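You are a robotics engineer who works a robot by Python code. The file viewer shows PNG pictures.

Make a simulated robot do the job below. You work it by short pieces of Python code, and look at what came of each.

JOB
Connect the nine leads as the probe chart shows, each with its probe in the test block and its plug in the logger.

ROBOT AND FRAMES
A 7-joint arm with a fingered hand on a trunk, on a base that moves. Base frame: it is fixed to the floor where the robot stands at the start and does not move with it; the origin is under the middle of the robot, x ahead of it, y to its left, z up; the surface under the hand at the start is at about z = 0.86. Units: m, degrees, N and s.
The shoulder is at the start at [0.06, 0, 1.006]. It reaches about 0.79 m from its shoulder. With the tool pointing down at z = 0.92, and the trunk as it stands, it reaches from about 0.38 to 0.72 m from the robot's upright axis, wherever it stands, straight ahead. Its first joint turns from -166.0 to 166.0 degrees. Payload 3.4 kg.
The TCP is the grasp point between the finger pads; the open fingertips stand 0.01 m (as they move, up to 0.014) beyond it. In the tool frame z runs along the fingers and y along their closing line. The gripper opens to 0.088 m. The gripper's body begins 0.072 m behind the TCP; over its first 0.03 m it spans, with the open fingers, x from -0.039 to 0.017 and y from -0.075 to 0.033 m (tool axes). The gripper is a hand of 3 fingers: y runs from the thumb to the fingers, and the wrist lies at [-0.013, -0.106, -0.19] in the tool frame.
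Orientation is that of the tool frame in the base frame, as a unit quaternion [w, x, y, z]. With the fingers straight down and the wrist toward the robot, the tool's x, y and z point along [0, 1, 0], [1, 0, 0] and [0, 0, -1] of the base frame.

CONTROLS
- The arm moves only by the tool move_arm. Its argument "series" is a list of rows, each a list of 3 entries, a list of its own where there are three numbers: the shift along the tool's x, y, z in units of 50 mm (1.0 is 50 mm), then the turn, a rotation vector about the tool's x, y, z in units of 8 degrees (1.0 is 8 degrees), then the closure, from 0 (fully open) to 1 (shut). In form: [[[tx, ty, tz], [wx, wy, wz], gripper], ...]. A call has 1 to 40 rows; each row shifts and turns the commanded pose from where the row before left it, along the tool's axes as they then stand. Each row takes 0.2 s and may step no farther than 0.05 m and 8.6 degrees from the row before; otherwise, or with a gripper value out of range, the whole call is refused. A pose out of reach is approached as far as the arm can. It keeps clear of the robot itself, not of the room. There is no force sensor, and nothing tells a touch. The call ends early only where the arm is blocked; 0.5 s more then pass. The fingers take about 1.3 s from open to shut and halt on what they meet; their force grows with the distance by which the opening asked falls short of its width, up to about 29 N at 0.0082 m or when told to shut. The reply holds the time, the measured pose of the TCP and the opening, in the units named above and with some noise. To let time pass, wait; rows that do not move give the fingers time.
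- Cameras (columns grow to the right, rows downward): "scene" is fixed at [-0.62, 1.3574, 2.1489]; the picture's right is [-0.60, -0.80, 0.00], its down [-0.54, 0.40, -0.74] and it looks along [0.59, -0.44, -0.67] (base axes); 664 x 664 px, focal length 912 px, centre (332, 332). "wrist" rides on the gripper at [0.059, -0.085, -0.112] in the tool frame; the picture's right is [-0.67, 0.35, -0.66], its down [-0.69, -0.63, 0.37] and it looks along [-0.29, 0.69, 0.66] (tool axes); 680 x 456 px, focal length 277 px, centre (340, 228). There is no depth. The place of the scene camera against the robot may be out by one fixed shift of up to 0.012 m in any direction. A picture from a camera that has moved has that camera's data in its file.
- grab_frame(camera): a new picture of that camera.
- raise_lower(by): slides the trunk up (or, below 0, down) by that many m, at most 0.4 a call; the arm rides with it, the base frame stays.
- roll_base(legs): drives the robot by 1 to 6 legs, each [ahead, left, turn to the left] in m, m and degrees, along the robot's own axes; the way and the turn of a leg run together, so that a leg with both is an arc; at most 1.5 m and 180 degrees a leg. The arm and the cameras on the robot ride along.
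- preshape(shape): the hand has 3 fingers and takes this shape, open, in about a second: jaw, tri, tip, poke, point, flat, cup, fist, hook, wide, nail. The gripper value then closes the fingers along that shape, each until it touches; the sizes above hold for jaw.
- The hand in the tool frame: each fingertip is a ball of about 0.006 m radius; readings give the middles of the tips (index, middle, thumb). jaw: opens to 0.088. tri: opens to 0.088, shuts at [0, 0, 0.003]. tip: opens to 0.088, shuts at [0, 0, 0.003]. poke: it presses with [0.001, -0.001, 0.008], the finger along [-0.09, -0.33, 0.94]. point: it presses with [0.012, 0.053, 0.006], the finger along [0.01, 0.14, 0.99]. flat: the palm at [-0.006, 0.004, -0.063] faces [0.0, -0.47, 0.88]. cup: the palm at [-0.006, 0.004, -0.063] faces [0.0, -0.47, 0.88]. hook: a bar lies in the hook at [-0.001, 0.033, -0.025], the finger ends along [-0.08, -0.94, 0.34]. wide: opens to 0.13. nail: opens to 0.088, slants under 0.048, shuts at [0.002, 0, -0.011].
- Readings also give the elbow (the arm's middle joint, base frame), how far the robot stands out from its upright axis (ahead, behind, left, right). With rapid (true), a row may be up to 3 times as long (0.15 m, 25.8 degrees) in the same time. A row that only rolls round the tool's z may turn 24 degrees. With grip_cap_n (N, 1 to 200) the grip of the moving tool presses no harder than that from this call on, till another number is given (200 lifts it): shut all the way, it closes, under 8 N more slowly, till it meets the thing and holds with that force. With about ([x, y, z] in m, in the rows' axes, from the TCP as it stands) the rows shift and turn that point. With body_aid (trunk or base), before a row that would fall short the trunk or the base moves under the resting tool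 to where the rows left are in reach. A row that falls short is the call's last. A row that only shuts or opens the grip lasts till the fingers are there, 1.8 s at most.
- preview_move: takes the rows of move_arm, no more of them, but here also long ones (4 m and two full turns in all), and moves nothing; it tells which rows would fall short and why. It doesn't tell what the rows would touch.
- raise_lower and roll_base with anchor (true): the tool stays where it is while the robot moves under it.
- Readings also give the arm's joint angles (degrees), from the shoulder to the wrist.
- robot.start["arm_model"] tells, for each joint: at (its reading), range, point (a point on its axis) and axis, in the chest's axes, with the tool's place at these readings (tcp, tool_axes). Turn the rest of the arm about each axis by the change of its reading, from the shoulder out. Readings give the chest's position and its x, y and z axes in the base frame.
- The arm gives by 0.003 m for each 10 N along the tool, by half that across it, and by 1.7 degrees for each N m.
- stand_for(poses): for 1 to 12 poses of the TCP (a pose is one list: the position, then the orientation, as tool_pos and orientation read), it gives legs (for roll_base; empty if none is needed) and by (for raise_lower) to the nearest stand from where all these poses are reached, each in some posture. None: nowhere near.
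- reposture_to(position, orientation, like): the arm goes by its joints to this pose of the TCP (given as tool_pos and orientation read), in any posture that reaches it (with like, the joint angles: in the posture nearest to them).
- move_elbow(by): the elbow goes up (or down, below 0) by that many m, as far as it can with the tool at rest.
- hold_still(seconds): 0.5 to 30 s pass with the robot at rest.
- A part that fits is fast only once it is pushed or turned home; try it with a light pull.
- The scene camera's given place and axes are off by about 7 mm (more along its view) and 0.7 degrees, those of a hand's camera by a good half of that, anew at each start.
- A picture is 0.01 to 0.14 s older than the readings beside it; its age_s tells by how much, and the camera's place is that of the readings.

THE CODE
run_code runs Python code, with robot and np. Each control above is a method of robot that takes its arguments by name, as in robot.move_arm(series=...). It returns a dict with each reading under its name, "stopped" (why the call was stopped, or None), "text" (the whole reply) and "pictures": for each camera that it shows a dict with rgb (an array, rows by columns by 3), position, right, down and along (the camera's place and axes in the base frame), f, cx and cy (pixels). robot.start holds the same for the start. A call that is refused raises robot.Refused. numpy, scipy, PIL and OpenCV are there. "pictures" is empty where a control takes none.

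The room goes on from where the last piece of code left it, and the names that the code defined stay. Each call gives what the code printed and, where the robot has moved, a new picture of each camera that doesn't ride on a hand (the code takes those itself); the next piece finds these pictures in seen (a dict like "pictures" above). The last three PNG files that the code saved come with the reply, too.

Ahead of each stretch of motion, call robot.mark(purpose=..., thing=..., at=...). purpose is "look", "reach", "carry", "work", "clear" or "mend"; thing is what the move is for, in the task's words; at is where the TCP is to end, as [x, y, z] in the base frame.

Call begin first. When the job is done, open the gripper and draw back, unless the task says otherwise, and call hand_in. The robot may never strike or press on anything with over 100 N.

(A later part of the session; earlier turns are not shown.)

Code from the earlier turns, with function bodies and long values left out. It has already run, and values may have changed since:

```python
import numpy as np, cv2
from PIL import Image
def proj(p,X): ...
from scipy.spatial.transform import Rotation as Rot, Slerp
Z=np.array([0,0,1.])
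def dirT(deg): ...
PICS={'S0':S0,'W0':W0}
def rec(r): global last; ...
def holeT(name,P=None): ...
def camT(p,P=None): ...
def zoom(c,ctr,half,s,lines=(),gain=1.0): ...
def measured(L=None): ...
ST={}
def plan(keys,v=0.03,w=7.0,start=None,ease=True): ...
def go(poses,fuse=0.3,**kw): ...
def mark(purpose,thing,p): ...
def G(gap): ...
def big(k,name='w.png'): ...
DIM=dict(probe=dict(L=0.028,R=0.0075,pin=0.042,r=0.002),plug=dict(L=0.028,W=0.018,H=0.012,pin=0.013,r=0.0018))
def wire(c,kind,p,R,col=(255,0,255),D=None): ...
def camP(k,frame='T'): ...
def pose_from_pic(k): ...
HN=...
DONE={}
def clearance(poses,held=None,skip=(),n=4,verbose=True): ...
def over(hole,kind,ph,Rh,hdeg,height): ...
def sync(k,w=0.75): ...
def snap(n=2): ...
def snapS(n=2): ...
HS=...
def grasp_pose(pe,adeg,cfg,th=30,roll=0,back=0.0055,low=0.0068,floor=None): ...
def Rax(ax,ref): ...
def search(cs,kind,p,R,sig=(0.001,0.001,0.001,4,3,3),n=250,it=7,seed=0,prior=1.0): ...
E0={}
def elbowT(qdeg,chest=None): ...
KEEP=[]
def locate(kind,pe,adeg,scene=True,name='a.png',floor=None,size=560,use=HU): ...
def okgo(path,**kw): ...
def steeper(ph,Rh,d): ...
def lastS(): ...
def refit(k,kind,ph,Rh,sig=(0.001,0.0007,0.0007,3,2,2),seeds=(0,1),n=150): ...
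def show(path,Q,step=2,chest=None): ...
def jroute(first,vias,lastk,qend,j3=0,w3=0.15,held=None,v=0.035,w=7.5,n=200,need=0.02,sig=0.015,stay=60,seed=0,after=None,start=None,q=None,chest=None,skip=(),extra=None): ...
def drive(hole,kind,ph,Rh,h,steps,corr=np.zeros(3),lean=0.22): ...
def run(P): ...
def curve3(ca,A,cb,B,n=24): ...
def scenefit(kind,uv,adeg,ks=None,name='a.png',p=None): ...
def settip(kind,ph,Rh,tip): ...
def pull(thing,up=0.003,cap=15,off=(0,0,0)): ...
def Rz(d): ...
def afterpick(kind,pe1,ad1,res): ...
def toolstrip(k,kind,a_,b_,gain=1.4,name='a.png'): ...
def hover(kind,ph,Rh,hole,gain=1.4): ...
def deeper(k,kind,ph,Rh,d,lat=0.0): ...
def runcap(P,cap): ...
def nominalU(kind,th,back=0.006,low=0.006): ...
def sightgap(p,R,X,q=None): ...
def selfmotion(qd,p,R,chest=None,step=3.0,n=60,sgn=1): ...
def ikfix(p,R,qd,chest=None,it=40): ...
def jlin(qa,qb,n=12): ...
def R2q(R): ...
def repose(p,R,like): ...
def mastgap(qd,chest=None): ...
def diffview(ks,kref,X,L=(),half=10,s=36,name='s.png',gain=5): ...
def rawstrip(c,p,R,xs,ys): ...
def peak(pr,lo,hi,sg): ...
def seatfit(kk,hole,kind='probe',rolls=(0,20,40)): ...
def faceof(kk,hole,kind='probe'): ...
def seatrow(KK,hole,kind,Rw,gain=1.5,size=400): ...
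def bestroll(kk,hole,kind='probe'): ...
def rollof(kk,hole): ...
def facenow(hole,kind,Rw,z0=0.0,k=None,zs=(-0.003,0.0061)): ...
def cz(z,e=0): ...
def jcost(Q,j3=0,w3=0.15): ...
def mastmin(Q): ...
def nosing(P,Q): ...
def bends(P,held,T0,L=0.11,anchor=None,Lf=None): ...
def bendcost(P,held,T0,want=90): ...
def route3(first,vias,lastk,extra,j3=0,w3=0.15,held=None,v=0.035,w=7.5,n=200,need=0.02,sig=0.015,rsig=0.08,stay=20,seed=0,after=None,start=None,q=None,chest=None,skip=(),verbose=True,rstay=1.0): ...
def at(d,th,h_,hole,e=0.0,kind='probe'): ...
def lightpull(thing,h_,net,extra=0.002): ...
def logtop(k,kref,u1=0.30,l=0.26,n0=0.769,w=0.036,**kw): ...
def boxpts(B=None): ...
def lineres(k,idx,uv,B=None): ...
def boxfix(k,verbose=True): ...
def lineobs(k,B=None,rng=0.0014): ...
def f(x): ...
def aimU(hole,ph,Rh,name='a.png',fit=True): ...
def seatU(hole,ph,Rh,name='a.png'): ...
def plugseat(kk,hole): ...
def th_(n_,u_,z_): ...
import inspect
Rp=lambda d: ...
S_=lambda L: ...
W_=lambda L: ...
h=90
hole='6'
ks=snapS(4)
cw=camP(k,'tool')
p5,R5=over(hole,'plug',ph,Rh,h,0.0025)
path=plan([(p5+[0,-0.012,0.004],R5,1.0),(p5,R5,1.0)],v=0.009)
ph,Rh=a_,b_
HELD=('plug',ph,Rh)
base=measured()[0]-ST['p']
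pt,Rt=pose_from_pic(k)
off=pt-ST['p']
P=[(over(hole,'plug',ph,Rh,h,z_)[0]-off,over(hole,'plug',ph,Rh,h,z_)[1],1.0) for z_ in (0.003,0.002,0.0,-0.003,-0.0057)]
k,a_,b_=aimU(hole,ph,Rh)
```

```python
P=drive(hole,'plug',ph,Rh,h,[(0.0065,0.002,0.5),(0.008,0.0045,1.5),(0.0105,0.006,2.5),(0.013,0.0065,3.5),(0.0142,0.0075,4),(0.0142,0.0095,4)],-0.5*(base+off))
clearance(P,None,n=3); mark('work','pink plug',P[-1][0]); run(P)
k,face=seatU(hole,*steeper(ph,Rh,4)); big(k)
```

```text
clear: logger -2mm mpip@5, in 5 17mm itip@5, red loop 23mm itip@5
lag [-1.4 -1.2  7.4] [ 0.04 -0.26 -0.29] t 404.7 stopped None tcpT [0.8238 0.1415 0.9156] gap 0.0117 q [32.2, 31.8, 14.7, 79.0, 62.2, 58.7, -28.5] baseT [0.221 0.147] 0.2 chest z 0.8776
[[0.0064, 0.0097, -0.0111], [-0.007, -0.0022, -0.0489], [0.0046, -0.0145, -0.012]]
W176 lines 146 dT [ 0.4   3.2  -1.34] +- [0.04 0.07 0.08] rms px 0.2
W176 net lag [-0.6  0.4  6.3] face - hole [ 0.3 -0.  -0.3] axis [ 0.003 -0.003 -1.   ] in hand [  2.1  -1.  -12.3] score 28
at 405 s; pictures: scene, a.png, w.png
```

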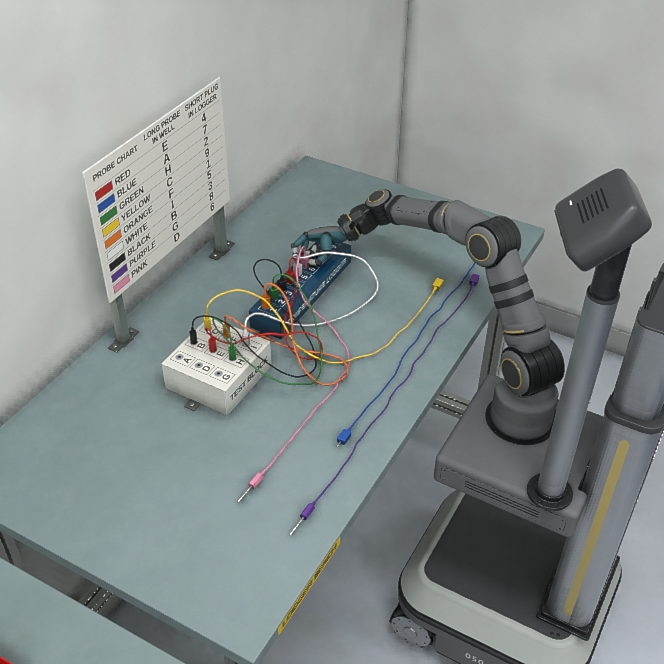

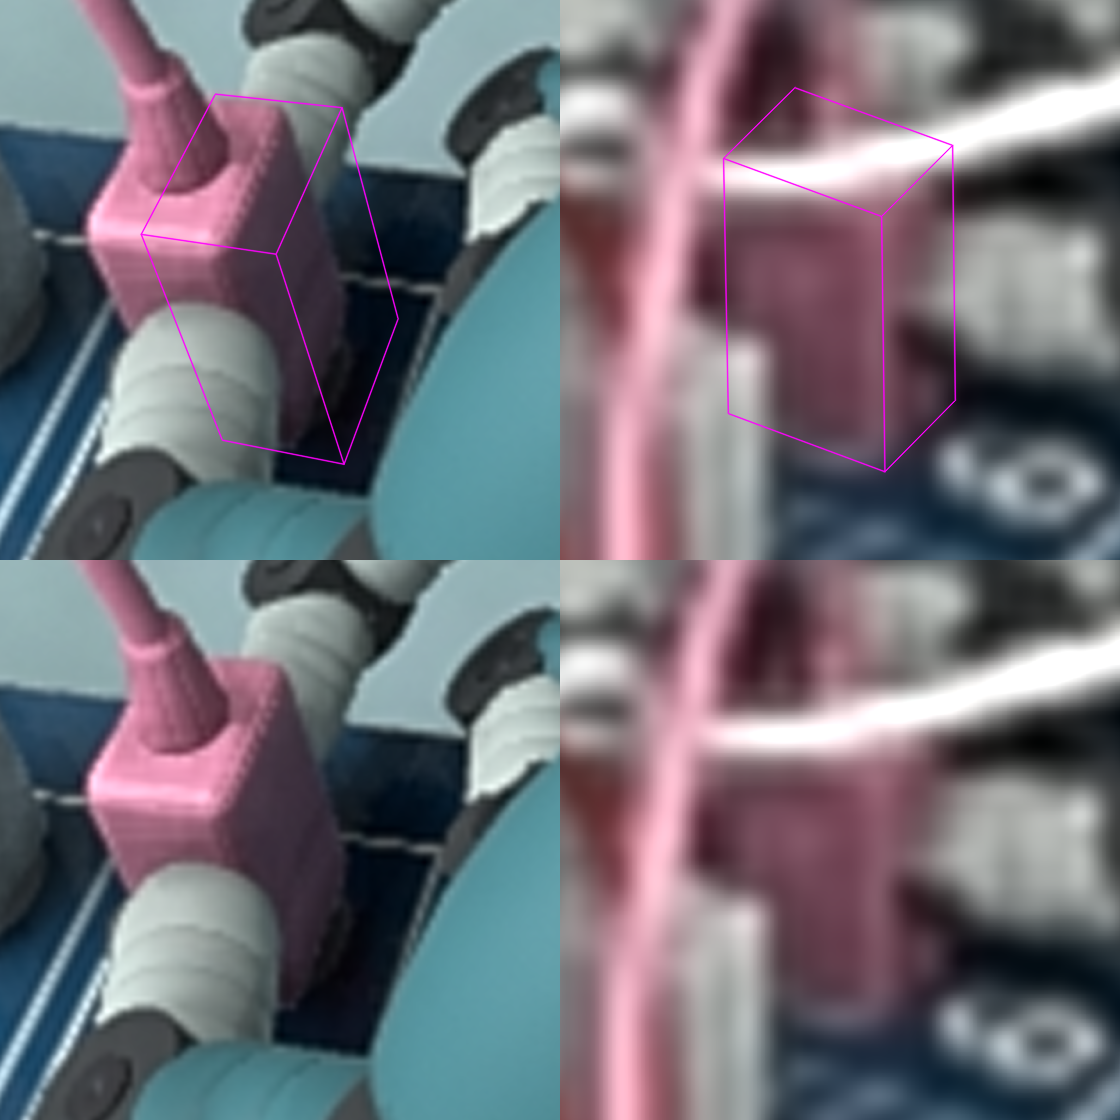

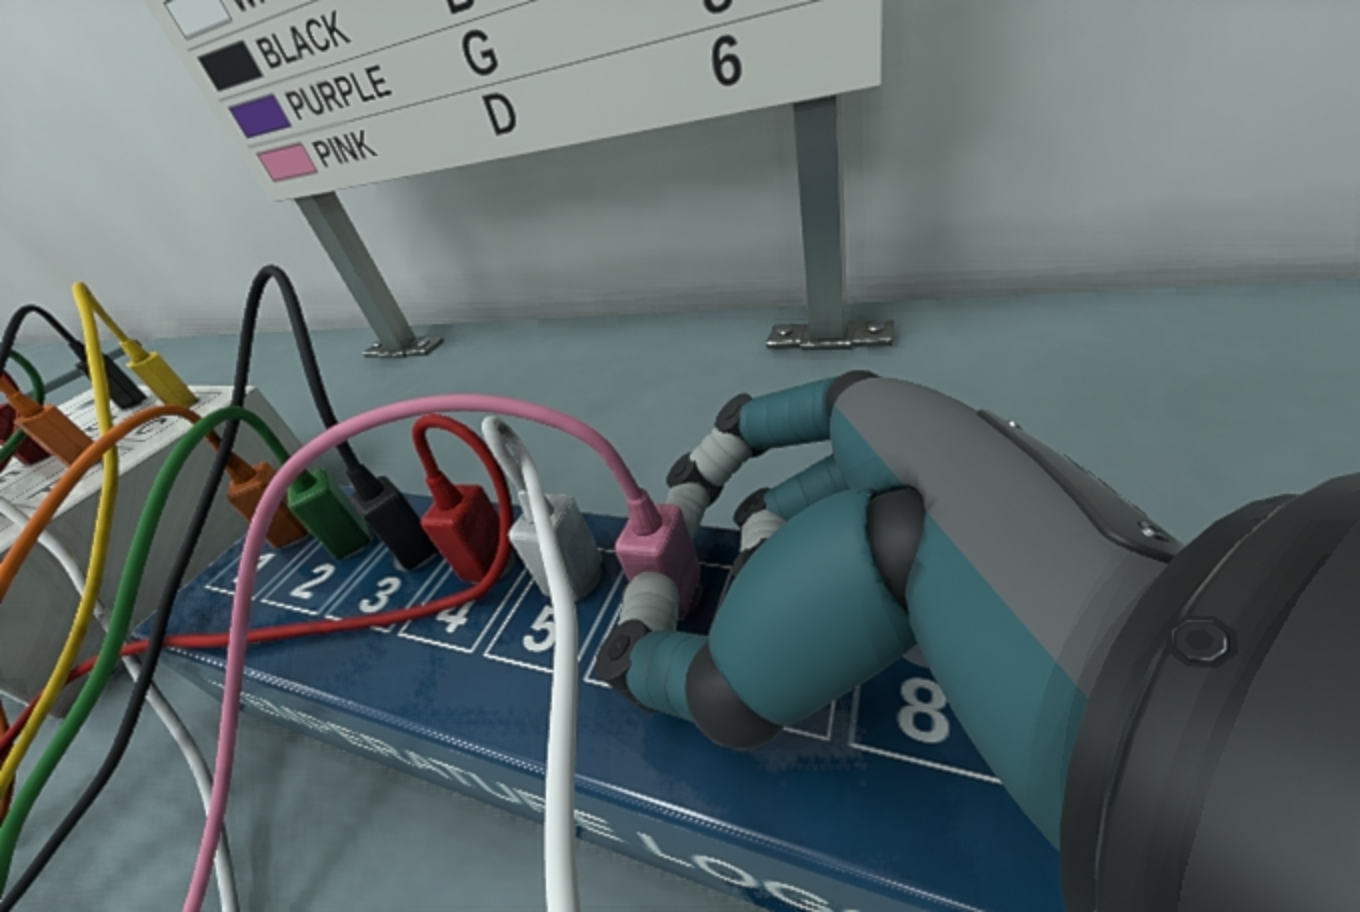

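```python
def boxfix2(k,starts=((0,0,0),(0,-2,1),(0,-3,2),(0,-1,3),(0,1,0),(0,-2,-1))):
    best=None
    for s0 in starts:
        PICS[k]['dT']=np.array(s0)*1e-3; boxfix(k,False); idx,uv=lineobs(k); n_=int((np.abs(lineres(k,idx,uv))<0.4).sum())
        print(s0,(PICS[k]['dT']*1e3).round(2),n_)
        if best is None or n_>best[0]: best=(n_,PICS[k]['dT'].copy())
    PICS[k]['dT']=best[1]
boxfix2(k)
def seatfit(k,hole,name='a.png'):
    cw=camP(k); H_=holeT(hole); L=DIM['plug']['L']/2; R0=Rax(-Z,(ST['R']@Rh))
    out=[search([cw],'plug',H_+Z*(L+d),R0,sig=(0.0002,0.0002,0.001,0.5,0.5,3),n=150,it=6,seed=s_) for s_,d in ((0,0),(1,0.002),(2,0.004))]
    for p,R,s in out: print('face - hole',((p+R[:,0]*L-H_)*1e3).round(1),R[:,0].round(3),round(s))
    p,R,s=max(out,key=lambda t:t[2]); Rs=Rax(-Z,R)
    Image.fromarray(np.hstack([zoom(cw,proj(cw,H_+Z*L),45,7,w_,1.6) for w_ in (wire(cw,'plug',H_+Z*L,Rs)[:-4],())])).save(name)
seatfit(k,hole)
```

```text
(0, 0, 0) [ 0.4   3.2  -1.34] 145
(0, -2, 1) [ 0.41 -1.36 -1.38] 233
(0, -3, 2) [ 0.41 -1.36 -1.38] 233
(0, -1, 3) [-2.13 -1.91  4.59] 113
(0, 1, 0) [ 0.4   3.2  -1.34] 145
(0, -2, -1) [ 0.41 -1.36 -1.38] 233
face - hole [-0.1  0.1  0.1] [ 0.01 -0.01 -1.  ] 100
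face - hole [-0.3 -0.5  1.9] [-0.002  0.005 -1.   ] 53
face - hole [-0.5  0.9  4.2] [-0.04   0.003 -0.999] 40
at 405 s; pictures: a.png
```

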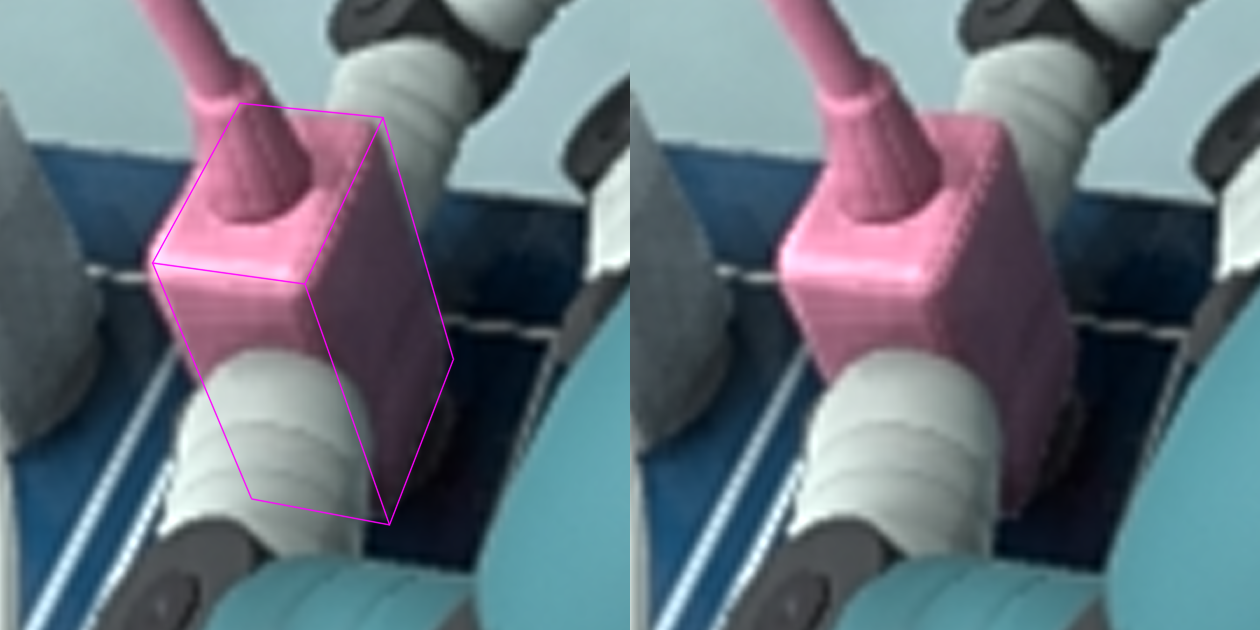

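```python
_bf=boxfix
def boxfixR(k,verbose=True):
    best=None
    for s0 in ((0,0,0),(0,-2,1),(0,-2,-1),(0,1,1)):
        PICS[k]['dT']=np.array(s0)*1e-3; _bf(k,False); idx,uv=lineobs(k); n_=int((np.abs(lineres(k,idx,uv))<0.4).sum())
        if best is None or n_>best[0]: best=(n_,PICS[k]['dT'].copy())
    PICS[k]['dT']=best[1]
    if verbose: print(k,'lines',best[0],'dT',(best[1]*1e3).round(2))
boxfix=boxfixR
n0=lightpull('pink plug',h,0.0068,0.0024)
k=snap(6); boxfix(k); seatfit(k,hole); print('pic-cmd',((pose_from_pic(k)[0]-ST['p'])*1e3).round(1))
```

```text
lag [0.4 0.6 1.5] [-0.01 -0.07 -0.17] t 405.8 stopped None tcpT [0.8248 0.142  0.9198] gap 0.01 q [31.9, 31.6, 14.6, 78.2, 61.6, 59.2, -27.3] baseT [0.221 0.147] 0.2 chest z 0.8777
[[0.0018, 0.0103, -0.0099], [-0.007, -0.0022, -0.0489], [0.0013, -0.0143, -0.012]]
W177 lines 244 dT [-1.3   0.02  1.09]
face - hole [-0.2 -0.1  0.2] [-0.029 -0.013 -0.999] 83
face - hole [ 0.6 -0.1  1.8] [ 0.062  0.017 -0.998] 94
face - hole [-0.3 -0.4  3.9] [ 0.004  0.    -1.   ] 47
pic-cmd [-0.1  1.   1.8]
at 406 s; pictures: scene, a.png
```

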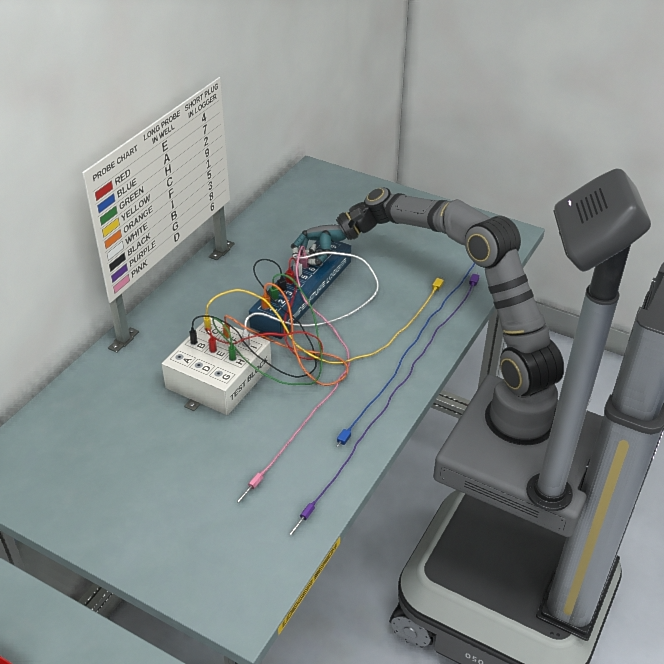

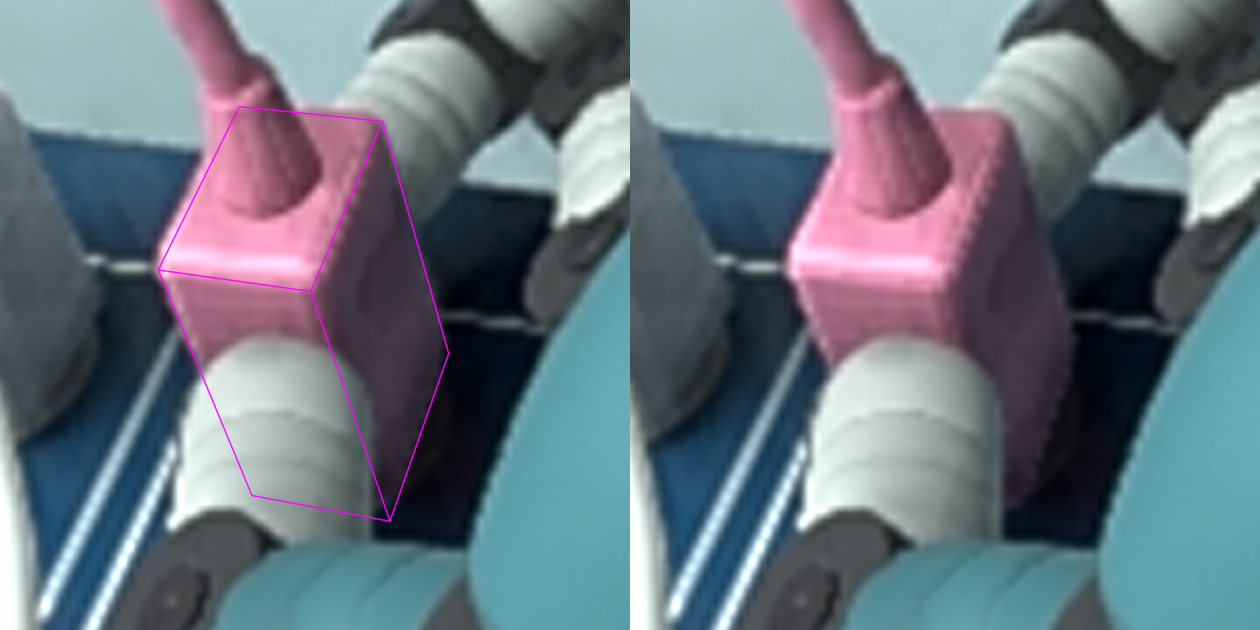

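```python
def seatfit(k,hole,name='a.png',verbose=True):
    cw=camP(k); H_=holeT(hole); L=DIM['plug']['L']/2; R0=Rax(-Z,(ST['R']@Rh))
    out=[search([cw],'plug',H_+Z*(L+d),R0,sig=(0.0008,0.0003,0.0003,3,1.2,1.2),n=200,it=7,seed=s_) for s_,d in ((0,0),(1,0.0),(2,0.001),(3,0.001),(4,0.002),(5,0.004))]
    out.sort(key=lambda t:-t[2])
    for p,R,s in out[:4]: print(' face - hole',((p+R[:,0]*L-H_)*1e3).round(1),'top',((p-R[:,0]*L-H_-2*L*Z)*1e3).round(1),R[:,0].round(3),round(s))
    p,R,s=out[0]; Rs=Rax(-Z,R)
    im=np.hstack([zoom(cw,proj(cw,H_+Z*L),33,9,w_,1.7) for w_ in (wire(cw,'plug',H_+Z*L,Rs)[:-4],())]); Image.fromarray(im).save(name); return im
a1=seatfit('W176',hole); print(); a2=seatfit('W177',hole); Image.fromarray(np.vstack([a1,a2])).save('a.png')
```

```text
face - hole [-0.2 -0.   0.4] top [-0.5  0.2  0.3] [ 0.01 -0.01 -1.  ] 103
 face - hole [-0.3 -0.1  0.4] top [-0.6  0.2  0.4] [ 0.008 -0.009 -1.   ] 103
 face - hole [-0.3 -0.1  0.4] top [-0.5  0.2  0.4] [ 0.007 -0.01  -1.   ] 103
 face - hole [-0.3 -0.   0.3] top [-0.5  0.2  0.3] [ 0.007 -0.01  -1.   ] 102

 face - hole [ 0.2 -0.2  1.4] top [-1.  -0.4  1.4] [ 0.044  0.005 -0.999] 99
 face - hole [-0.6 -0.4  0.9] top [ 0.1 -0.1  0.9] [-0.024 -0.011 -1.   ] 96
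 face - hole [-0.4 -0.3  0.8] top [0.2 0.  0.8] [-0.02 -0.01 -1.  ] 94
 face - hole [-0.3 -0.3  0.8] top [ 0.2 -0.   0.8] [-0.019 -0.009 -1.   ] 94
at 406 s; pictures: a.png
```

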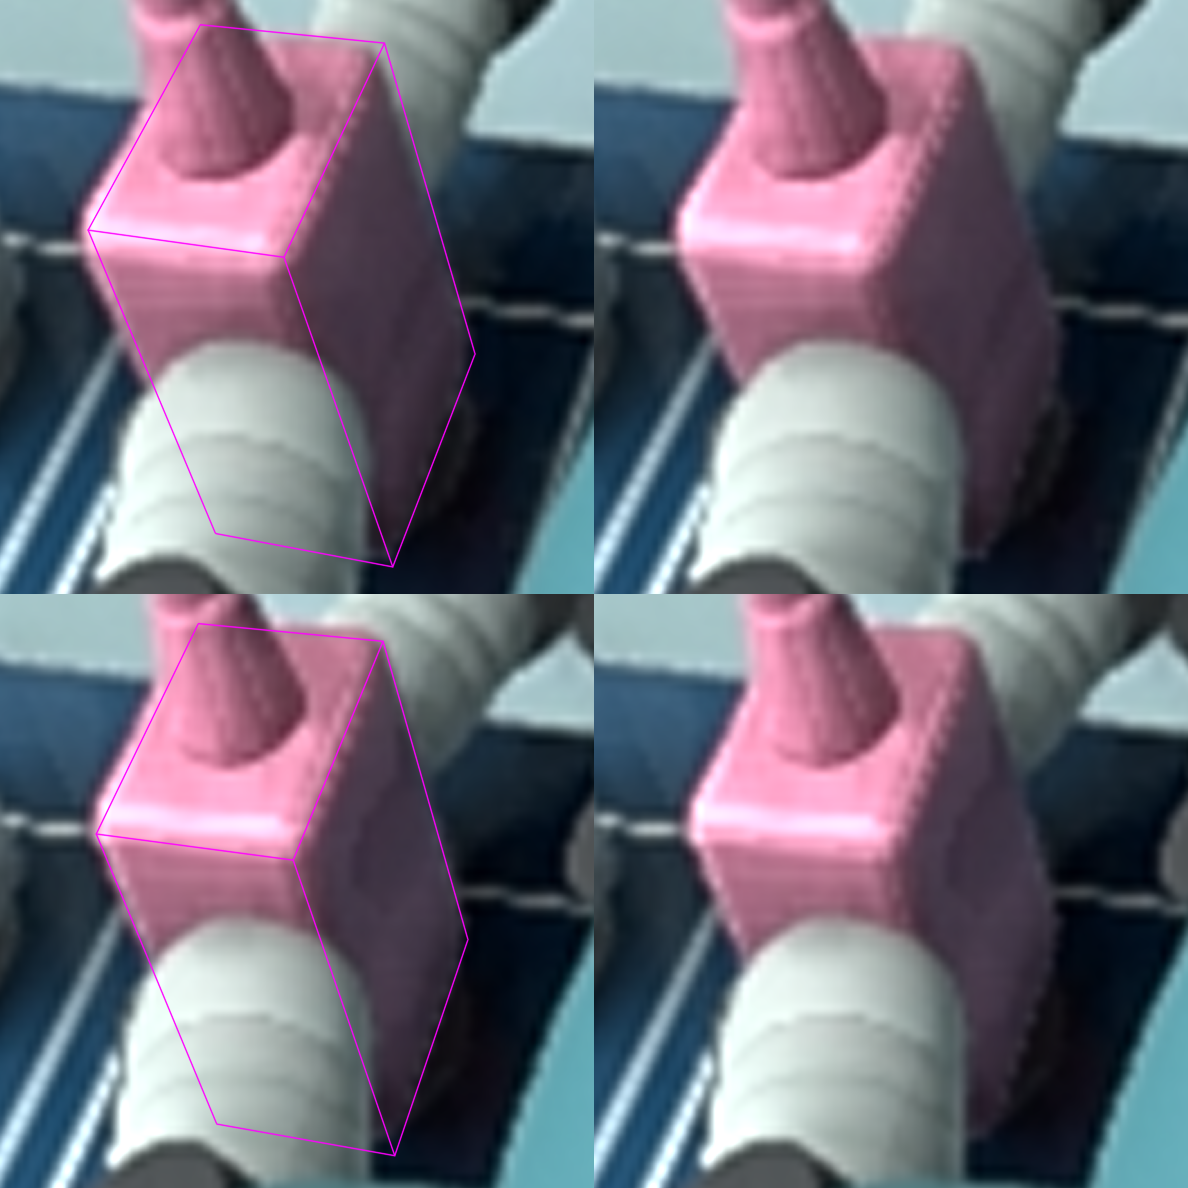

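```python
DONE['6']='pink'
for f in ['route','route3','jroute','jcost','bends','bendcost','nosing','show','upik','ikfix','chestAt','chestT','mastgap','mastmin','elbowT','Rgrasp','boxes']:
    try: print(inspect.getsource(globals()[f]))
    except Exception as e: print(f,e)
```

```text
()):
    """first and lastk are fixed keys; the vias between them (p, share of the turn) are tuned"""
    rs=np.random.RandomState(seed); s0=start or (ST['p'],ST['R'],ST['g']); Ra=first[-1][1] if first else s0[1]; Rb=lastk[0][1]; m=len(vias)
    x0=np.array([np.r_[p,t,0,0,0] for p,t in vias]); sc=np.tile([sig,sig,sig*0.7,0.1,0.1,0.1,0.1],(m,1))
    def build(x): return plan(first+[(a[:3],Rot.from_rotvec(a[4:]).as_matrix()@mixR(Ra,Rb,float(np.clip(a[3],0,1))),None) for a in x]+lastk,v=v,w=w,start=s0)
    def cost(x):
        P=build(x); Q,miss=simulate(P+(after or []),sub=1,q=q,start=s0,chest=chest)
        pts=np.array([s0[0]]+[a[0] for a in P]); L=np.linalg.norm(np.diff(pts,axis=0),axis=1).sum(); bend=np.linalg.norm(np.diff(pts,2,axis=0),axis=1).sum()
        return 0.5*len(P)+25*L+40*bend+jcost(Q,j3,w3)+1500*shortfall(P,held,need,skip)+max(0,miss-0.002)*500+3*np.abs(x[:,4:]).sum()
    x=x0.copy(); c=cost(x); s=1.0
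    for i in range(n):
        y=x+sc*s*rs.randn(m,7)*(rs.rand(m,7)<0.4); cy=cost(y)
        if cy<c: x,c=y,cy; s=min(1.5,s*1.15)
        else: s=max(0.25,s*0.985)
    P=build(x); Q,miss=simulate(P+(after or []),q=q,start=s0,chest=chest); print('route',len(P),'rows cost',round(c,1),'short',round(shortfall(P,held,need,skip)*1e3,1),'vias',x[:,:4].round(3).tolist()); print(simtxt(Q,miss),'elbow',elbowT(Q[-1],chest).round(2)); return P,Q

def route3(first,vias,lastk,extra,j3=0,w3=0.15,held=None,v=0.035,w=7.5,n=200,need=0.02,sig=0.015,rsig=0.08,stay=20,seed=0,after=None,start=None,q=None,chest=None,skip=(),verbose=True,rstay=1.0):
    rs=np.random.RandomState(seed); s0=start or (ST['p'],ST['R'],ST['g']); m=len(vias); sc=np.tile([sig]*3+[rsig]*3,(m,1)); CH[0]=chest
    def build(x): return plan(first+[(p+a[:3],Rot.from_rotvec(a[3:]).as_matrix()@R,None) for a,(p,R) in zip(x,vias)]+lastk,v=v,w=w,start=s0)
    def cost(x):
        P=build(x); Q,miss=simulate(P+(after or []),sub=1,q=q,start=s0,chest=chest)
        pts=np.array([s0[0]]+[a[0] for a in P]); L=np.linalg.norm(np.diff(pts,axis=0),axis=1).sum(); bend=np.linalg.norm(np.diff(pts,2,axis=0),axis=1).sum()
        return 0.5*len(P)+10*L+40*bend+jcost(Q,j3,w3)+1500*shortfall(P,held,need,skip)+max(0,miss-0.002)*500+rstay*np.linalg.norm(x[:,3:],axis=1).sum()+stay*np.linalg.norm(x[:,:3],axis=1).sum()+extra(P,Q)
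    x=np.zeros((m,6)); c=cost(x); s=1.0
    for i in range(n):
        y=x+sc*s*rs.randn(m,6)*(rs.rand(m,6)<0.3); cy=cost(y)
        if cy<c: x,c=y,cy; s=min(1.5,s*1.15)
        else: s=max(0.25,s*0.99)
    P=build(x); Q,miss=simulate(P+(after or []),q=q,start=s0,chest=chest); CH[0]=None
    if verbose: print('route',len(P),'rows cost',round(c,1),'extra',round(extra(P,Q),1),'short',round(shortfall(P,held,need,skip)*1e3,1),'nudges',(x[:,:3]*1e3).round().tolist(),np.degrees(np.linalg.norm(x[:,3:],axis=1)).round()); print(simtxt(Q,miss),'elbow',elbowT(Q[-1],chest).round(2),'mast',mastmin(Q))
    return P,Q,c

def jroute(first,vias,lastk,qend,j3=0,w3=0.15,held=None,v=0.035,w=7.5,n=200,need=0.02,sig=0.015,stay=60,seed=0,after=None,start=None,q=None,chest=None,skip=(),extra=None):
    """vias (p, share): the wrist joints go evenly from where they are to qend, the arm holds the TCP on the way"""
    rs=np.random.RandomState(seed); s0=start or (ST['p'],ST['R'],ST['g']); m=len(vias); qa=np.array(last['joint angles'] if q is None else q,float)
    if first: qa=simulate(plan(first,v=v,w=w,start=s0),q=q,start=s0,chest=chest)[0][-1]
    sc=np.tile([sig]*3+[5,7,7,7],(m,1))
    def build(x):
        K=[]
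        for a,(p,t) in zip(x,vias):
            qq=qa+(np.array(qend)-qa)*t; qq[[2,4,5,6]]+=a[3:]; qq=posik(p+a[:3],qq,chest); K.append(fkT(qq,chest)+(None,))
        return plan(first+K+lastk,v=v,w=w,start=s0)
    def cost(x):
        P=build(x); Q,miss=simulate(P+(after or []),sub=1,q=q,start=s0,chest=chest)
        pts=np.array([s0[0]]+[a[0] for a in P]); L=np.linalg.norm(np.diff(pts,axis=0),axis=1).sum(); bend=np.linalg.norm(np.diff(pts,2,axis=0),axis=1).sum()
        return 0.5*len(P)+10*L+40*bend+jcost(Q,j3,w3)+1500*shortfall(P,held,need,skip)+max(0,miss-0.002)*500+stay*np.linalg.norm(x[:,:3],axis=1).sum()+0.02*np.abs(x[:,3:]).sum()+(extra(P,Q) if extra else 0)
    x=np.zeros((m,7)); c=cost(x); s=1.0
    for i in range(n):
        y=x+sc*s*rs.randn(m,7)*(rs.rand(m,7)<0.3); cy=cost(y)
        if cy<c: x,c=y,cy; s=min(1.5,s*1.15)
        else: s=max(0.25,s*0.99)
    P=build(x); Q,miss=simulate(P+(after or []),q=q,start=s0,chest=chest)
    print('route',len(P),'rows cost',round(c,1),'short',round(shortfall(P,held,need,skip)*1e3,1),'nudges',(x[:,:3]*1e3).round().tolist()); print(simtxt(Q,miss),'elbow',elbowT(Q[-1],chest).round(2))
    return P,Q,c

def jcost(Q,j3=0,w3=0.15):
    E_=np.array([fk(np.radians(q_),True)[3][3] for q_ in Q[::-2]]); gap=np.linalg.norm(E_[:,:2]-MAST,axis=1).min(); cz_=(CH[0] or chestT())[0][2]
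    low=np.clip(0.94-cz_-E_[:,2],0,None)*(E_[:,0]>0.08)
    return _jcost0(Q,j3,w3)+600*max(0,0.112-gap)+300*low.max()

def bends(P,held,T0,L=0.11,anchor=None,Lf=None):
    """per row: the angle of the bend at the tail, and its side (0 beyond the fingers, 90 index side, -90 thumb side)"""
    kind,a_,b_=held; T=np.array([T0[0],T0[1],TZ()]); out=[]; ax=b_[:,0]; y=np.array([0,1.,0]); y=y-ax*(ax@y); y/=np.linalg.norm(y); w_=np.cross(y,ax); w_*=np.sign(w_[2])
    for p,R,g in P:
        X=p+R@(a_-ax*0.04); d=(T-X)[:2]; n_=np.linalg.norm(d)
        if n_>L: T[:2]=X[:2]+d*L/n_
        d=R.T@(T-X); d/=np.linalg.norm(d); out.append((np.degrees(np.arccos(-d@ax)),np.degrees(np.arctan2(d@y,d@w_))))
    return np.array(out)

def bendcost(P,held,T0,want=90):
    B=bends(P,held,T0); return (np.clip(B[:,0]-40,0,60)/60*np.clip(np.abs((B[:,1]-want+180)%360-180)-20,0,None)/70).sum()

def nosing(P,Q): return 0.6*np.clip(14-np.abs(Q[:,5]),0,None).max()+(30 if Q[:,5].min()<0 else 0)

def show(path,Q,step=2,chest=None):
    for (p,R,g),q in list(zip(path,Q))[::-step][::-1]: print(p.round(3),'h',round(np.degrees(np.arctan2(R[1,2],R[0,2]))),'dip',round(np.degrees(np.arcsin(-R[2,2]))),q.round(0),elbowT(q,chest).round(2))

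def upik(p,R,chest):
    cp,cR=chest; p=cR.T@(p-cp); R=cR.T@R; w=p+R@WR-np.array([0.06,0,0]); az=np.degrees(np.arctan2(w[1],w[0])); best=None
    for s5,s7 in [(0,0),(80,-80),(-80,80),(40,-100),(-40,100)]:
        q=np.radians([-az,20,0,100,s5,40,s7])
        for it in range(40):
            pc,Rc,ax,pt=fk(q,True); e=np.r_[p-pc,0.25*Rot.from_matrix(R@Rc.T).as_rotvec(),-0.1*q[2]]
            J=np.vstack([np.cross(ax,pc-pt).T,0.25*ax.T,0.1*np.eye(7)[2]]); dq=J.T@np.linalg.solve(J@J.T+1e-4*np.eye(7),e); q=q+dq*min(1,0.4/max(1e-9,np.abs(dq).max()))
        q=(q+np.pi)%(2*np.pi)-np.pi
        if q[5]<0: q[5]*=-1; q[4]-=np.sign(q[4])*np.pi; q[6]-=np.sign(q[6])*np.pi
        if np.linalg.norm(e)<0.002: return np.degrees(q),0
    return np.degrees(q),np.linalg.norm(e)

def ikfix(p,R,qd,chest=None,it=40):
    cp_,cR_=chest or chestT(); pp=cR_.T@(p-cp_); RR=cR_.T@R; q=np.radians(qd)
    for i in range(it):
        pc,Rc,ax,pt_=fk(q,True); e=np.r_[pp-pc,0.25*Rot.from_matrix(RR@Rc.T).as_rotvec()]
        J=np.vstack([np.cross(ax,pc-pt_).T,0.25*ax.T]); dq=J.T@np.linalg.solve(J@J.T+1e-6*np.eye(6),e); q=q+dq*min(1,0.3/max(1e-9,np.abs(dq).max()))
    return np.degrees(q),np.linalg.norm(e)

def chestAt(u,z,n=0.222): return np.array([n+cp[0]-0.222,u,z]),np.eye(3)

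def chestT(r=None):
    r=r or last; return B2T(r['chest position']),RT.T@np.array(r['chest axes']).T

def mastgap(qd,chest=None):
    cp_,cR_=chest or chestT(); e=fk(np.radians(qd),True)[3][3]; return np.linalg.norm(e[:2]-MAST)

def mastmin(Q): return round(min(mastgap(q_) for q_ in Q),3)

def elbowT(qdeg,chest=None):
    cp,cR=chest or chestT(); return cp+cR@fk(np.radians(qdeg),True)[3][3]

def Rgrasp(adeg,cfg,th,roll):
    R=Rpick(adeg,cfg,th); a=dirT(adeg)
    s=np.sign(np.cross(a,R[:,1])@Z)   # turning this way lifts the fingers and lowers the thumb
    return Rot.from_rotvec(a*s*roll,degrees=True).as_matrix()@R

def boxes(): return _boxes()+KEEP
at 406 s; pictures: none, as the robot has not moved
```

```python
peB,adB=scenefit('plug',None,91,p=E0['blue plug'][0])
def allik(p,R,chest=None,n=60,seed=0):
    rs=np.random.RandomState(seed); out=[]; lo=np.array([-164,-84,-147,2,-164,-115,-172]); hi=np.array([164,118,147,147,164,115,172])
    for i in range(n):
        q,e=ikfix(p,R,[rs.uniform(-80,80),rs.uniform(-20,50),rs.uniform(-40,40),rs.uniform(60,130),rs.uniform(-160,160),rs.uniform(10,100),rs.uniform(-170,170)],chest,it=25); q=(q+180)%360-180
        if e<0.001 and q[5]>0: out.append((min((q-lo).min(),(hi-q).min()),q))
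    out.sort(key=lambda t:abs(t[1][2])); return out
for cfg,th in (('U',28),('D',20)):
    p_,R_=grasp_pose(peB,adB,cfg,th=th,roll=1,back=0.004,low=0.008); print(cfg,'pick',R_[:,2].round(2))
    for m,q in allik(p_,R_)[:12:4]: print('  ',round(m),q.round(0),elbowT(q).round(2),round(mastgap(q),3))
phD=np.array([0.006,-0.001,-0.009]); RhD=np.stack([np.array([np.cos(np.radians(24)),0,np.sin(np.radians(24))]),[0,1,0],np.array([-np.sin(np.radians(24)),0,np.cos(np.radians(24))])],1)
for h_ in (0,15,30,45):
    p_,R_=over('7','plug',phD,RhD,h_,-0.014); print('D h',h_,end=' '); clearance([(p_,R_,1.0)],None,n=3)
    for m,q in allik(p_,R_)[:12:4]: print('  ',round(m),q.round(0),elbowT(q).round(2),round(mastgap(q),3))
```

```text
plug [([0.5235, 0.4968, 0.8656], np.float64(92.8), 66), ([0.5235, 0.4968, 0.8655], np.float64(92.7), 66)]
U pick [-0.04  0.47 -0.88]
   12 [ -38.   26.    1.   83.   41.   92. -160.] [0.4  0.24 1.1 ] 0.278
   13 [ -35.   26.    4.   83.   40.   92. -159.] [0.4  0.23 1.1 ] 0.282
   10 [ -46.   26.  -10.   83.   45.   94. -162.] [0.39 0.25 1.1 ] 0.265
D pick [-0.    0.34 -0.94]
   24 [-63.  -6.  -0. 123. -44.  35.  98.] [0.29 0.15 1.14] 0.247
   24 [-71.  -6.  -8. 123. -45.  35.  98.] [0.29 0.15 1.14] 0.25
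   24 [-50.  -6.  12. 123. -42.  34.  96.] [0.28 0.16 1.14] 0.242
D h 0 clear: in 6 -8mm idip@0, tail 6 -2mm idip@0, logger 10mm tip_@0
   -5 [ 21.  18.   0.  97.  83.  56. 177.] [0.39 0.11 1.11] 0.35
   -5 [ 25.  18.   5.  97.  82.  55. 177.] [0.39 0.1  1.11] 0.352
   -6 [ 31.  19.  11.  97.  80.  54. 178.] [0.39 0.09 1.11] 0.355
D h 15 clear: in 6 -6mm idip@0, tail 6 2mm idip@0, logger 10mm tip_@0
   -6 [ 23.  28.  -1.  83.  76.  74. 178.] [0.42 0.09 1.09] 0.386
   -6 [ 21.  28.  -4.  83.  77.  74. 178.] [0.42 0.09 1.09] 0.385
   -7 [ 32.  28.  10.  83.  71.  70. 179.] [0.42 0.07 1.09] 0.392
D h 30 clear: in 6 -0mm idip@0, tail 6 8mm idip@0, logger 10mm tip_@0
   -8 [  25.   40.   -1.   64.   71.   90. -180.] [0.46 0.07 1.06] 0.427
   -8 [ 23.  40.  -4.  64.  73.  91. 180.] [0.46 0.07 1.06] 0.425
   -7 [ 19.  40. -10.  64.  77.  93. 179.] [0.46 0.08 1.05] 0.423
D h 45 clear: in 6 6mm idip@0, logger 10mm tip_@0, tail 6 14mm idip@0
   0 [  24.   60.   -1.   31.   71.  108. -172.] [0.5  0.05 0.98] 0.472
   1 [  25.   60.    2.   31.   68.  107. -171.] [0.5  0.05 0.98] 0.473
   -5 [  24.   78.    5.   -3.   70.  113. -156.] [0.52 0.04 0.9 ] 0.491
at 406 s; pictures: a.png
```

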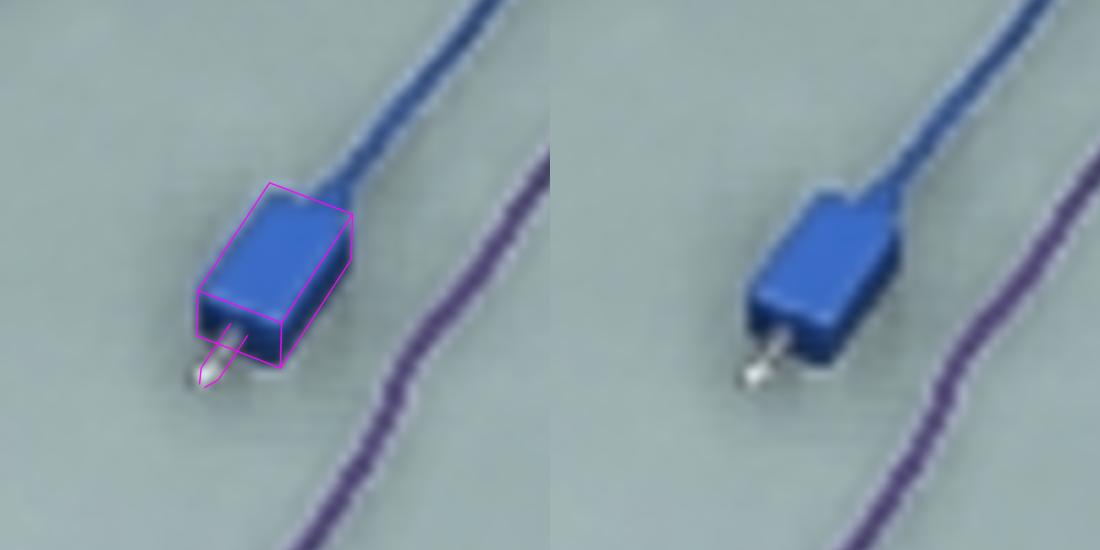

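```python
R_=ST['R'].copy()
P=[(n0-Z*0.001,R_,1.0),(n0-Z*0.004+dirT(h)*0.0008,R_,1.0),(n0-Z*0.001,R_,1.0),(n0-Z*0.001,R_,G(0.024))]
p1=n0+[0,-0.026,0.010]
P+=plan([(n0+[0,-0.010,0.002],R_,G(0.024)),(p1,R_,G(0.026))],v=0.011,start=(n0-Z*0.001,R_,G(0.024)))
clearance(P[3:],None,n=4)
mark('clear','pink plug',p1); go(P)
k=snap(6); boxfix(k); seatfit(k,hole); big(k)
```

```text
clear: in 6 -5mm ttip@0, tail 6 1mm ttip@0, logger 4mm mpip@0, in 5 19mm itip@0
rows 8 err mm [-0.  -0.1 -0.1] deg [ 0.02 -0.03 -0.15] t 408.6 stopped None tcpT [0.8248 0.1155 0.9258] gap 0.0252 q [33.7, 33.6, 13.5, 73.7, 60.4, 63.1, -26.2] baseT [0.221 0.147] 0.2 chest z 0.8777
W178 lines 271 dT [-0.09  0.43  1.57]
 face - hole [-0.2 -0.1  0.8] top [ 0.1 -0.3  0.8] [-0.011  0.008 -1.   ] 117
 face - hole [-0.2 -0.1  0.8] top [ 0.1 -0.4  0.8] [-0.012  0.009 -1.   ] 117
 face - hole [-0.2 -0.1  0.8] top [ 0.1 -0.3  0.8] [-0.011  0.007 -1.   ] 116
 face - hole [-0.2 -0.1  0.8] top [ 0.1 -0.3  0.8] [-0.012  0.009 -1.   ] 116
at 409 s; pictures: scene, a.png, w.png
```

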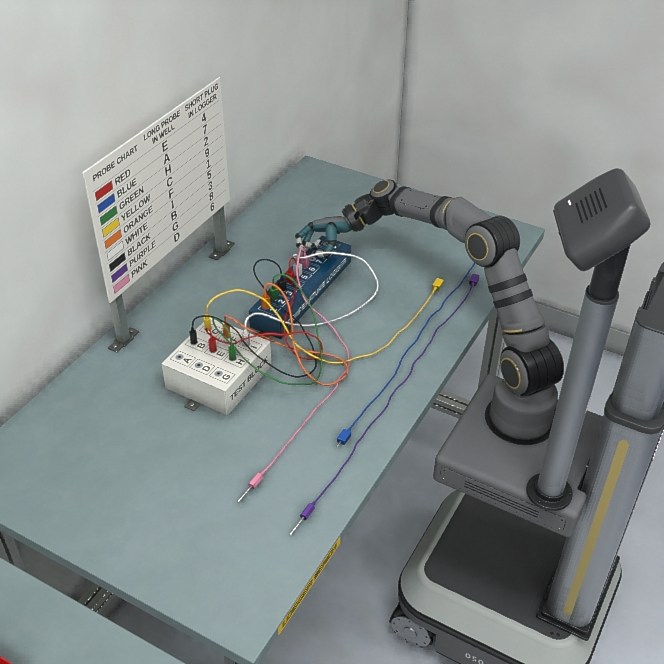

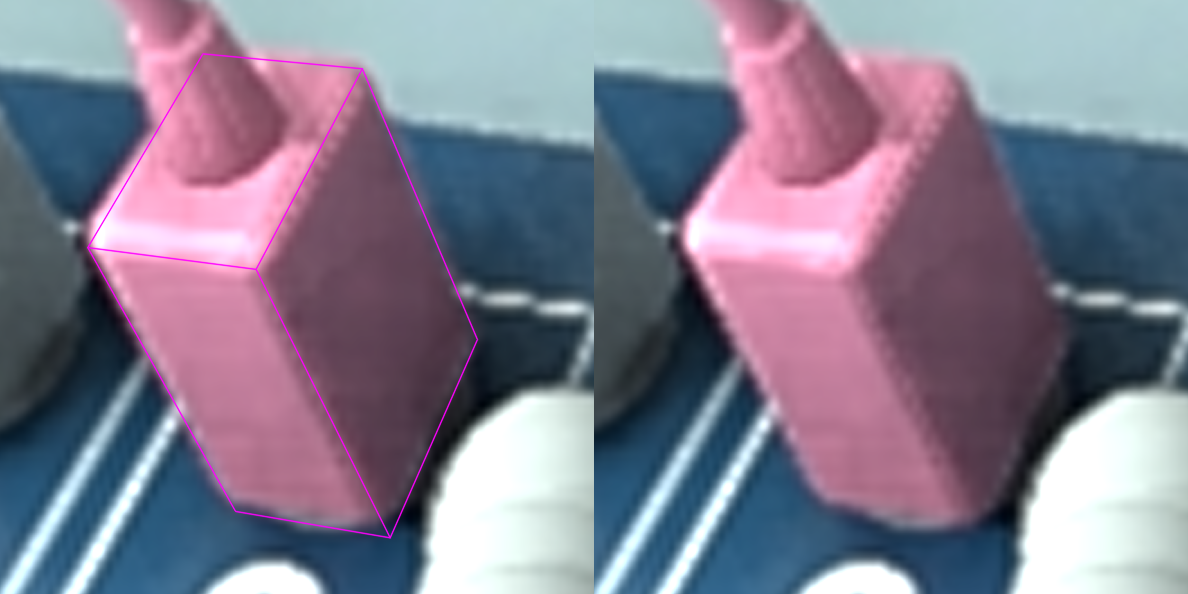

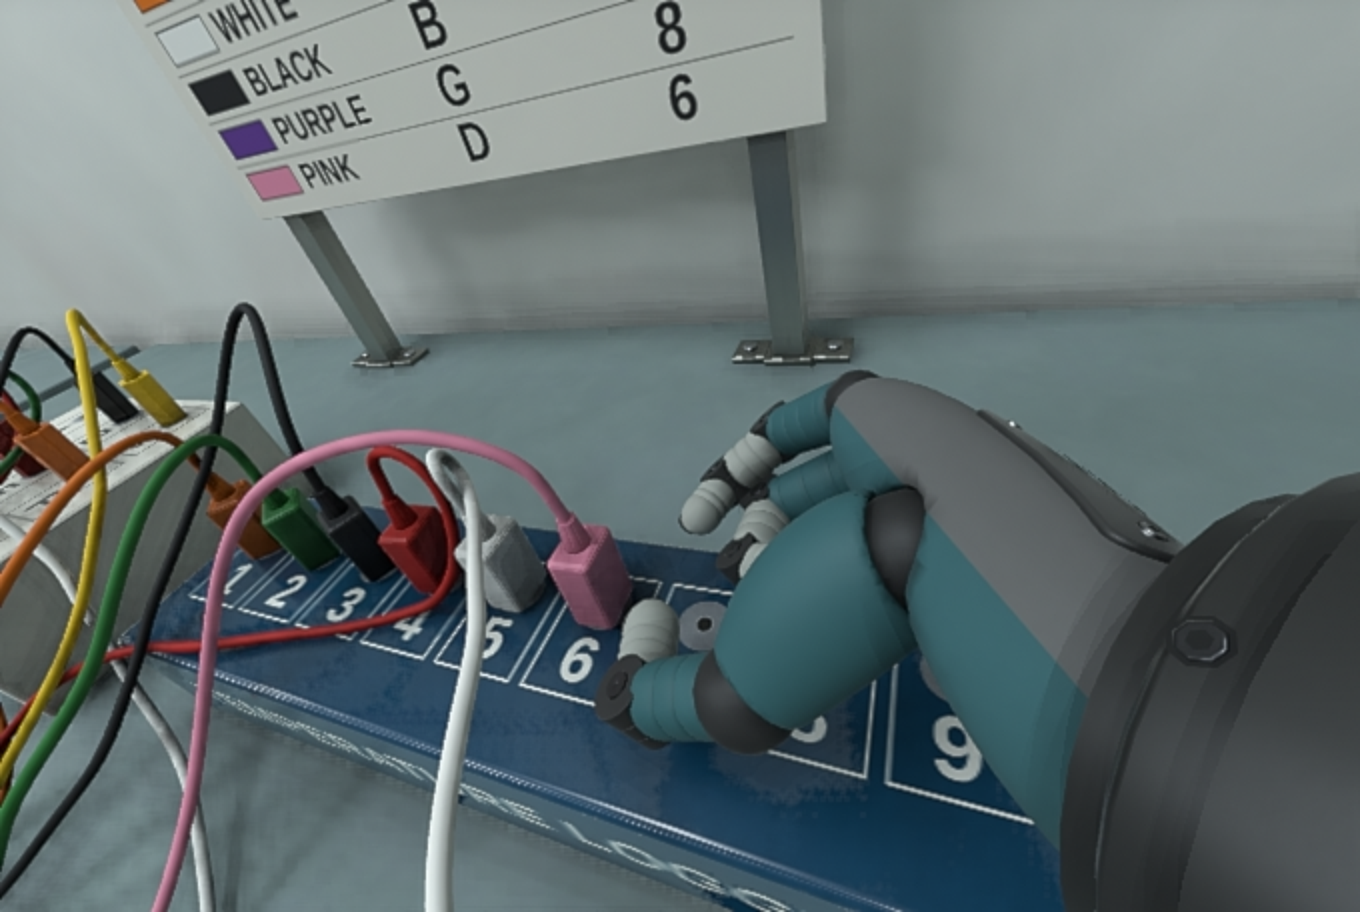

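```python
KEEP+= [('white arch',np.array([0.64,0.115,0.]),np.array([0.79,0.17,0.975])),('pink arch',np.array([0.70,0.135,0.]),np.array([0.835,0.24,0.995]))]
pe,ad=peB,92.0
pg,Rg=grasp_pose(pe,ad,'U',th=28,roll=1,back=0.004,low=0.008); pH=pg+[0,0,0.032]
qe,e_=ikfix(pH,Rg,[-38,26,1,83,41,92,-160]); print(qe.round(0),e_)
g_=G(0.026); R_=ST['R']
first=[(ST['p']+[-0.006,-0.018,0.032],Rot.from_rotvec([6,0,0],degrees=True).as_matrix().T@R_,g_)]
print(first[0][1][:,2].round(2),R_[:,2].round(2))
P,Q,c=jroute(first,[(np.array([0.75,0.10,1.03]),0.16),(np.array([0.62,0.24,1.03]),0.5),(np.array([0.54,0.42,0.965]),0.85)],[(pH+[0,-0.004,0.012],Rg,g_),(pH,Rg,g_)],qe,extra=nosing,stay=20,n=200,v=0.04,w=8,need=0.018)
clearance(P,None,n=5); show(P,Q,3)
```

```text
[ -38.   24.    1.   80.   42.   96. -156.] 1.9566972683695497e-16
[ 0.    0.78 -0.63] [ 0.    0.84 -0.54]
route 28 rows cost 33.8 short 0.0 nudges [[0.0, 15.0, -13.0], [0.0, 0.0, 0.0], [-2.0, -1.0, 0.0]]
end [  -9.   29.   40.   80.   26.   89. -147.] j1 -9..35 j4 68..101 j5 26..58 j6 64..92 j7 -147..-22 step 7 miss 0 elbow [0.43 0.19 1.09]
clear: tangle 4mm camera@27, white arch 6mm tip_@0, in 6 16mm itip@0, logger 20mm mpip@0, tail 6 23mm itip@0
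[0.823 0.106 0.94 ] h 90 dip 36 [ 33.  33.  12.  71.  58.  64. -23.] [0.43 0.06 1.08]
[0.779 0.106 1.004] h 85 dip 55 [ 33.  18.  11.  75.  50.  66. -33.] [0.38 0.09 1.12]
[0.719 0.133 1.022] h 75 dip 68 [ 35.   3.  12.  88.  50.  69. -54.] [0.33 0.13 1.14]
[0.665 0.183 1.028] h 63 dip 76 [ 32.  -6.  14.  94.  50.  76. -71.] [0.29 0.15 1.14]
[0.619 0.241 1.03 ] h 43 dip 77 [ 28. -12.  17.  98.  51.  83. -86.] [0.27 0.17 1.14]
[0.587 0.295 1.021] h 41 dip 72 [  22.  -14.   19.  101.   53.   87. -103.] [0.26 0.17 1.14]
[0.564 0.346 1.002] h 49 dip 67 [  16.  -11.   24.  101.   53.   90. -120.] [0.27 0.17 1.14]
[0.544 0.4   0.975] h 61 dip 64 [  10.   -2.   31.   97.   48.   90. -133.] [0.31 0.16 1.14]
[0.529 0.455 0.944] h 81 dip 63 [   0.   14.   38.   86.   36.   91. -141.] [0.37 0.17 1.12]
[0.523 0.499 0.89 ] h 94 dip 62 [  -9.   29.   40.   80.   26.   89. -147.] [0.43 0.19 1.09]
at 409 s; pictures: none, as the robot has not moved
```

```python
print([ (kk,PICS[kk]['est'][0].round(3).tolist()) for kk in ['W168','W169','W170'] ])
cw=camT(PICS['W170']); cs=camT(PICS[lastS()])
A=S_([(405,403),(440,402),(478,440),(494,520),(503,610),(525,680),(565,730),(620,751),(670,735),(692,700),(675,665),(630,645),(560,635)])
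B=W_([(705,235),(620,290),(520,325),(400,355),(280,385),(180,420),(100,470),(50,540),(45,600),(90,648),(170,661),(250,640),(320,575),(360,515)])
print(curve3(cs,A,cw,B,24).round(3))
pc=pg+Rg@np.array([0.059,-0.085,-0.112]); print(pc.round(3),[(n_,s_.round(3).tolist()) for n_,s_ in zip(HN,HS) if 'cam' in n_])
```

```text
[('W168', [0.69, 0.182, 0.952]), ('W169', [0.672, 0.178, 0.998]), ('W170', [0.676, 0.238, 0.968])]
[[0.803 0.291 0.975]
 [0.779 0.295 0.969]
 [0.764 0.302 0.959]
 [0.753 0.312 0.947]
 [0.744 0.323 0.932]
 [0.735 0.336 0.916]
 [0.725 0.349 0.903]
 [0.714 0.361 0.892]
 [0.701 0.372 0.883]
 [0.688 0.382 0.876]
 [0.675 0.389 0.872]
 [0.662 0.369 0.913]
 [0.66  0.394 0.868]
 [0.648 0.369 0.918]
 [0.646 0.396 0.865]
 [0.637 0.369 0.921]
 [0.632 0.395 0.863]
 [0.625 0.366 0.922]
 [0.618 0.389 0.863]
 [0.615 0.363 0.92 ]
 [0.605 0.378 0.865]
 [0.605 0.358 0.912]
 [0.598 0.362 0.868]
 [0.599 0.352 0.896]
 [0.612 0.333 0.839]
 [0.611 0.327 0.867]
 [0.626 0.33  0.816]
 [0.622 0.321 0.869]
 [0.646 0.332 0.799]
 [0.636 0.319 0.872]
 [0.669 0.336 0.794]
 [0.653 0.321 0.873]
 [0.691 0.34  0.803]
 [0.671 0.326 0.871]]
[0.613 0.397 0.928] [('camera', [0.063, -0.093, -0.12, 0.021])]
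at 409 s; pictures: none, as the robot has not moved
```

```python
KEEP[:]=[b for b in KEEP if b[0]!='tangle']+[('tangle',np.array([0.69,0.22,0.]),np.array([0.745,0.42,0.94])),('low tangle',np.array([0.58,0.2,0.]),np.array([0.69,0.42,0.885]))]
first=[(ST['p']+[-0.003,-0.022,0.030],Rot.from_rotvec([-6,0,0],degrees=True).as_matrix()@R_,g_)]
P,Q,c=jroute(first,[(np.array([0.765,0.095,1.025]),0.14),(np.array([0.62,0.24,1.025]),0.5),(np.array([0.54,0.42,0.965]),0.85)],[(pH+[0,-0.004,0.012],Rg,g_),(pH,Rg,g_)],qe,extra=nosing,stay=20,n=120,v=0.042,w=8.3,need=0.014)
cl=clearance(P,None,n=5)
if cl>0.008:
    mark('reach','blue plug',pg)
    if okgo(P):
        k,pe1,ad1=locate('plug',pe,ad); big(k)
```

```text
route 27 rows cost 33.7 short 0.0 nudges [[0.0, 15.0, -13.0], [0.0, 0.0, 0.0], [-2.0, -1.0, 0.0]]
end [  -8.   30.   43.   80.   25.   89. -146.] j1 -8..36 j4 67..100 j5 25..57 j6 65..92 j7 -146..-22 step 8 miss 0 elbow [0.43 0.19 1.09]
clear: white arch 7mm tip_@0, in 6 17mm itip@0, logger 20mm mpip@0, tail 6 24mm itip@0, pink arch 24mm itip@0
at 409 s; pictures: none, as the robot has not moved
```

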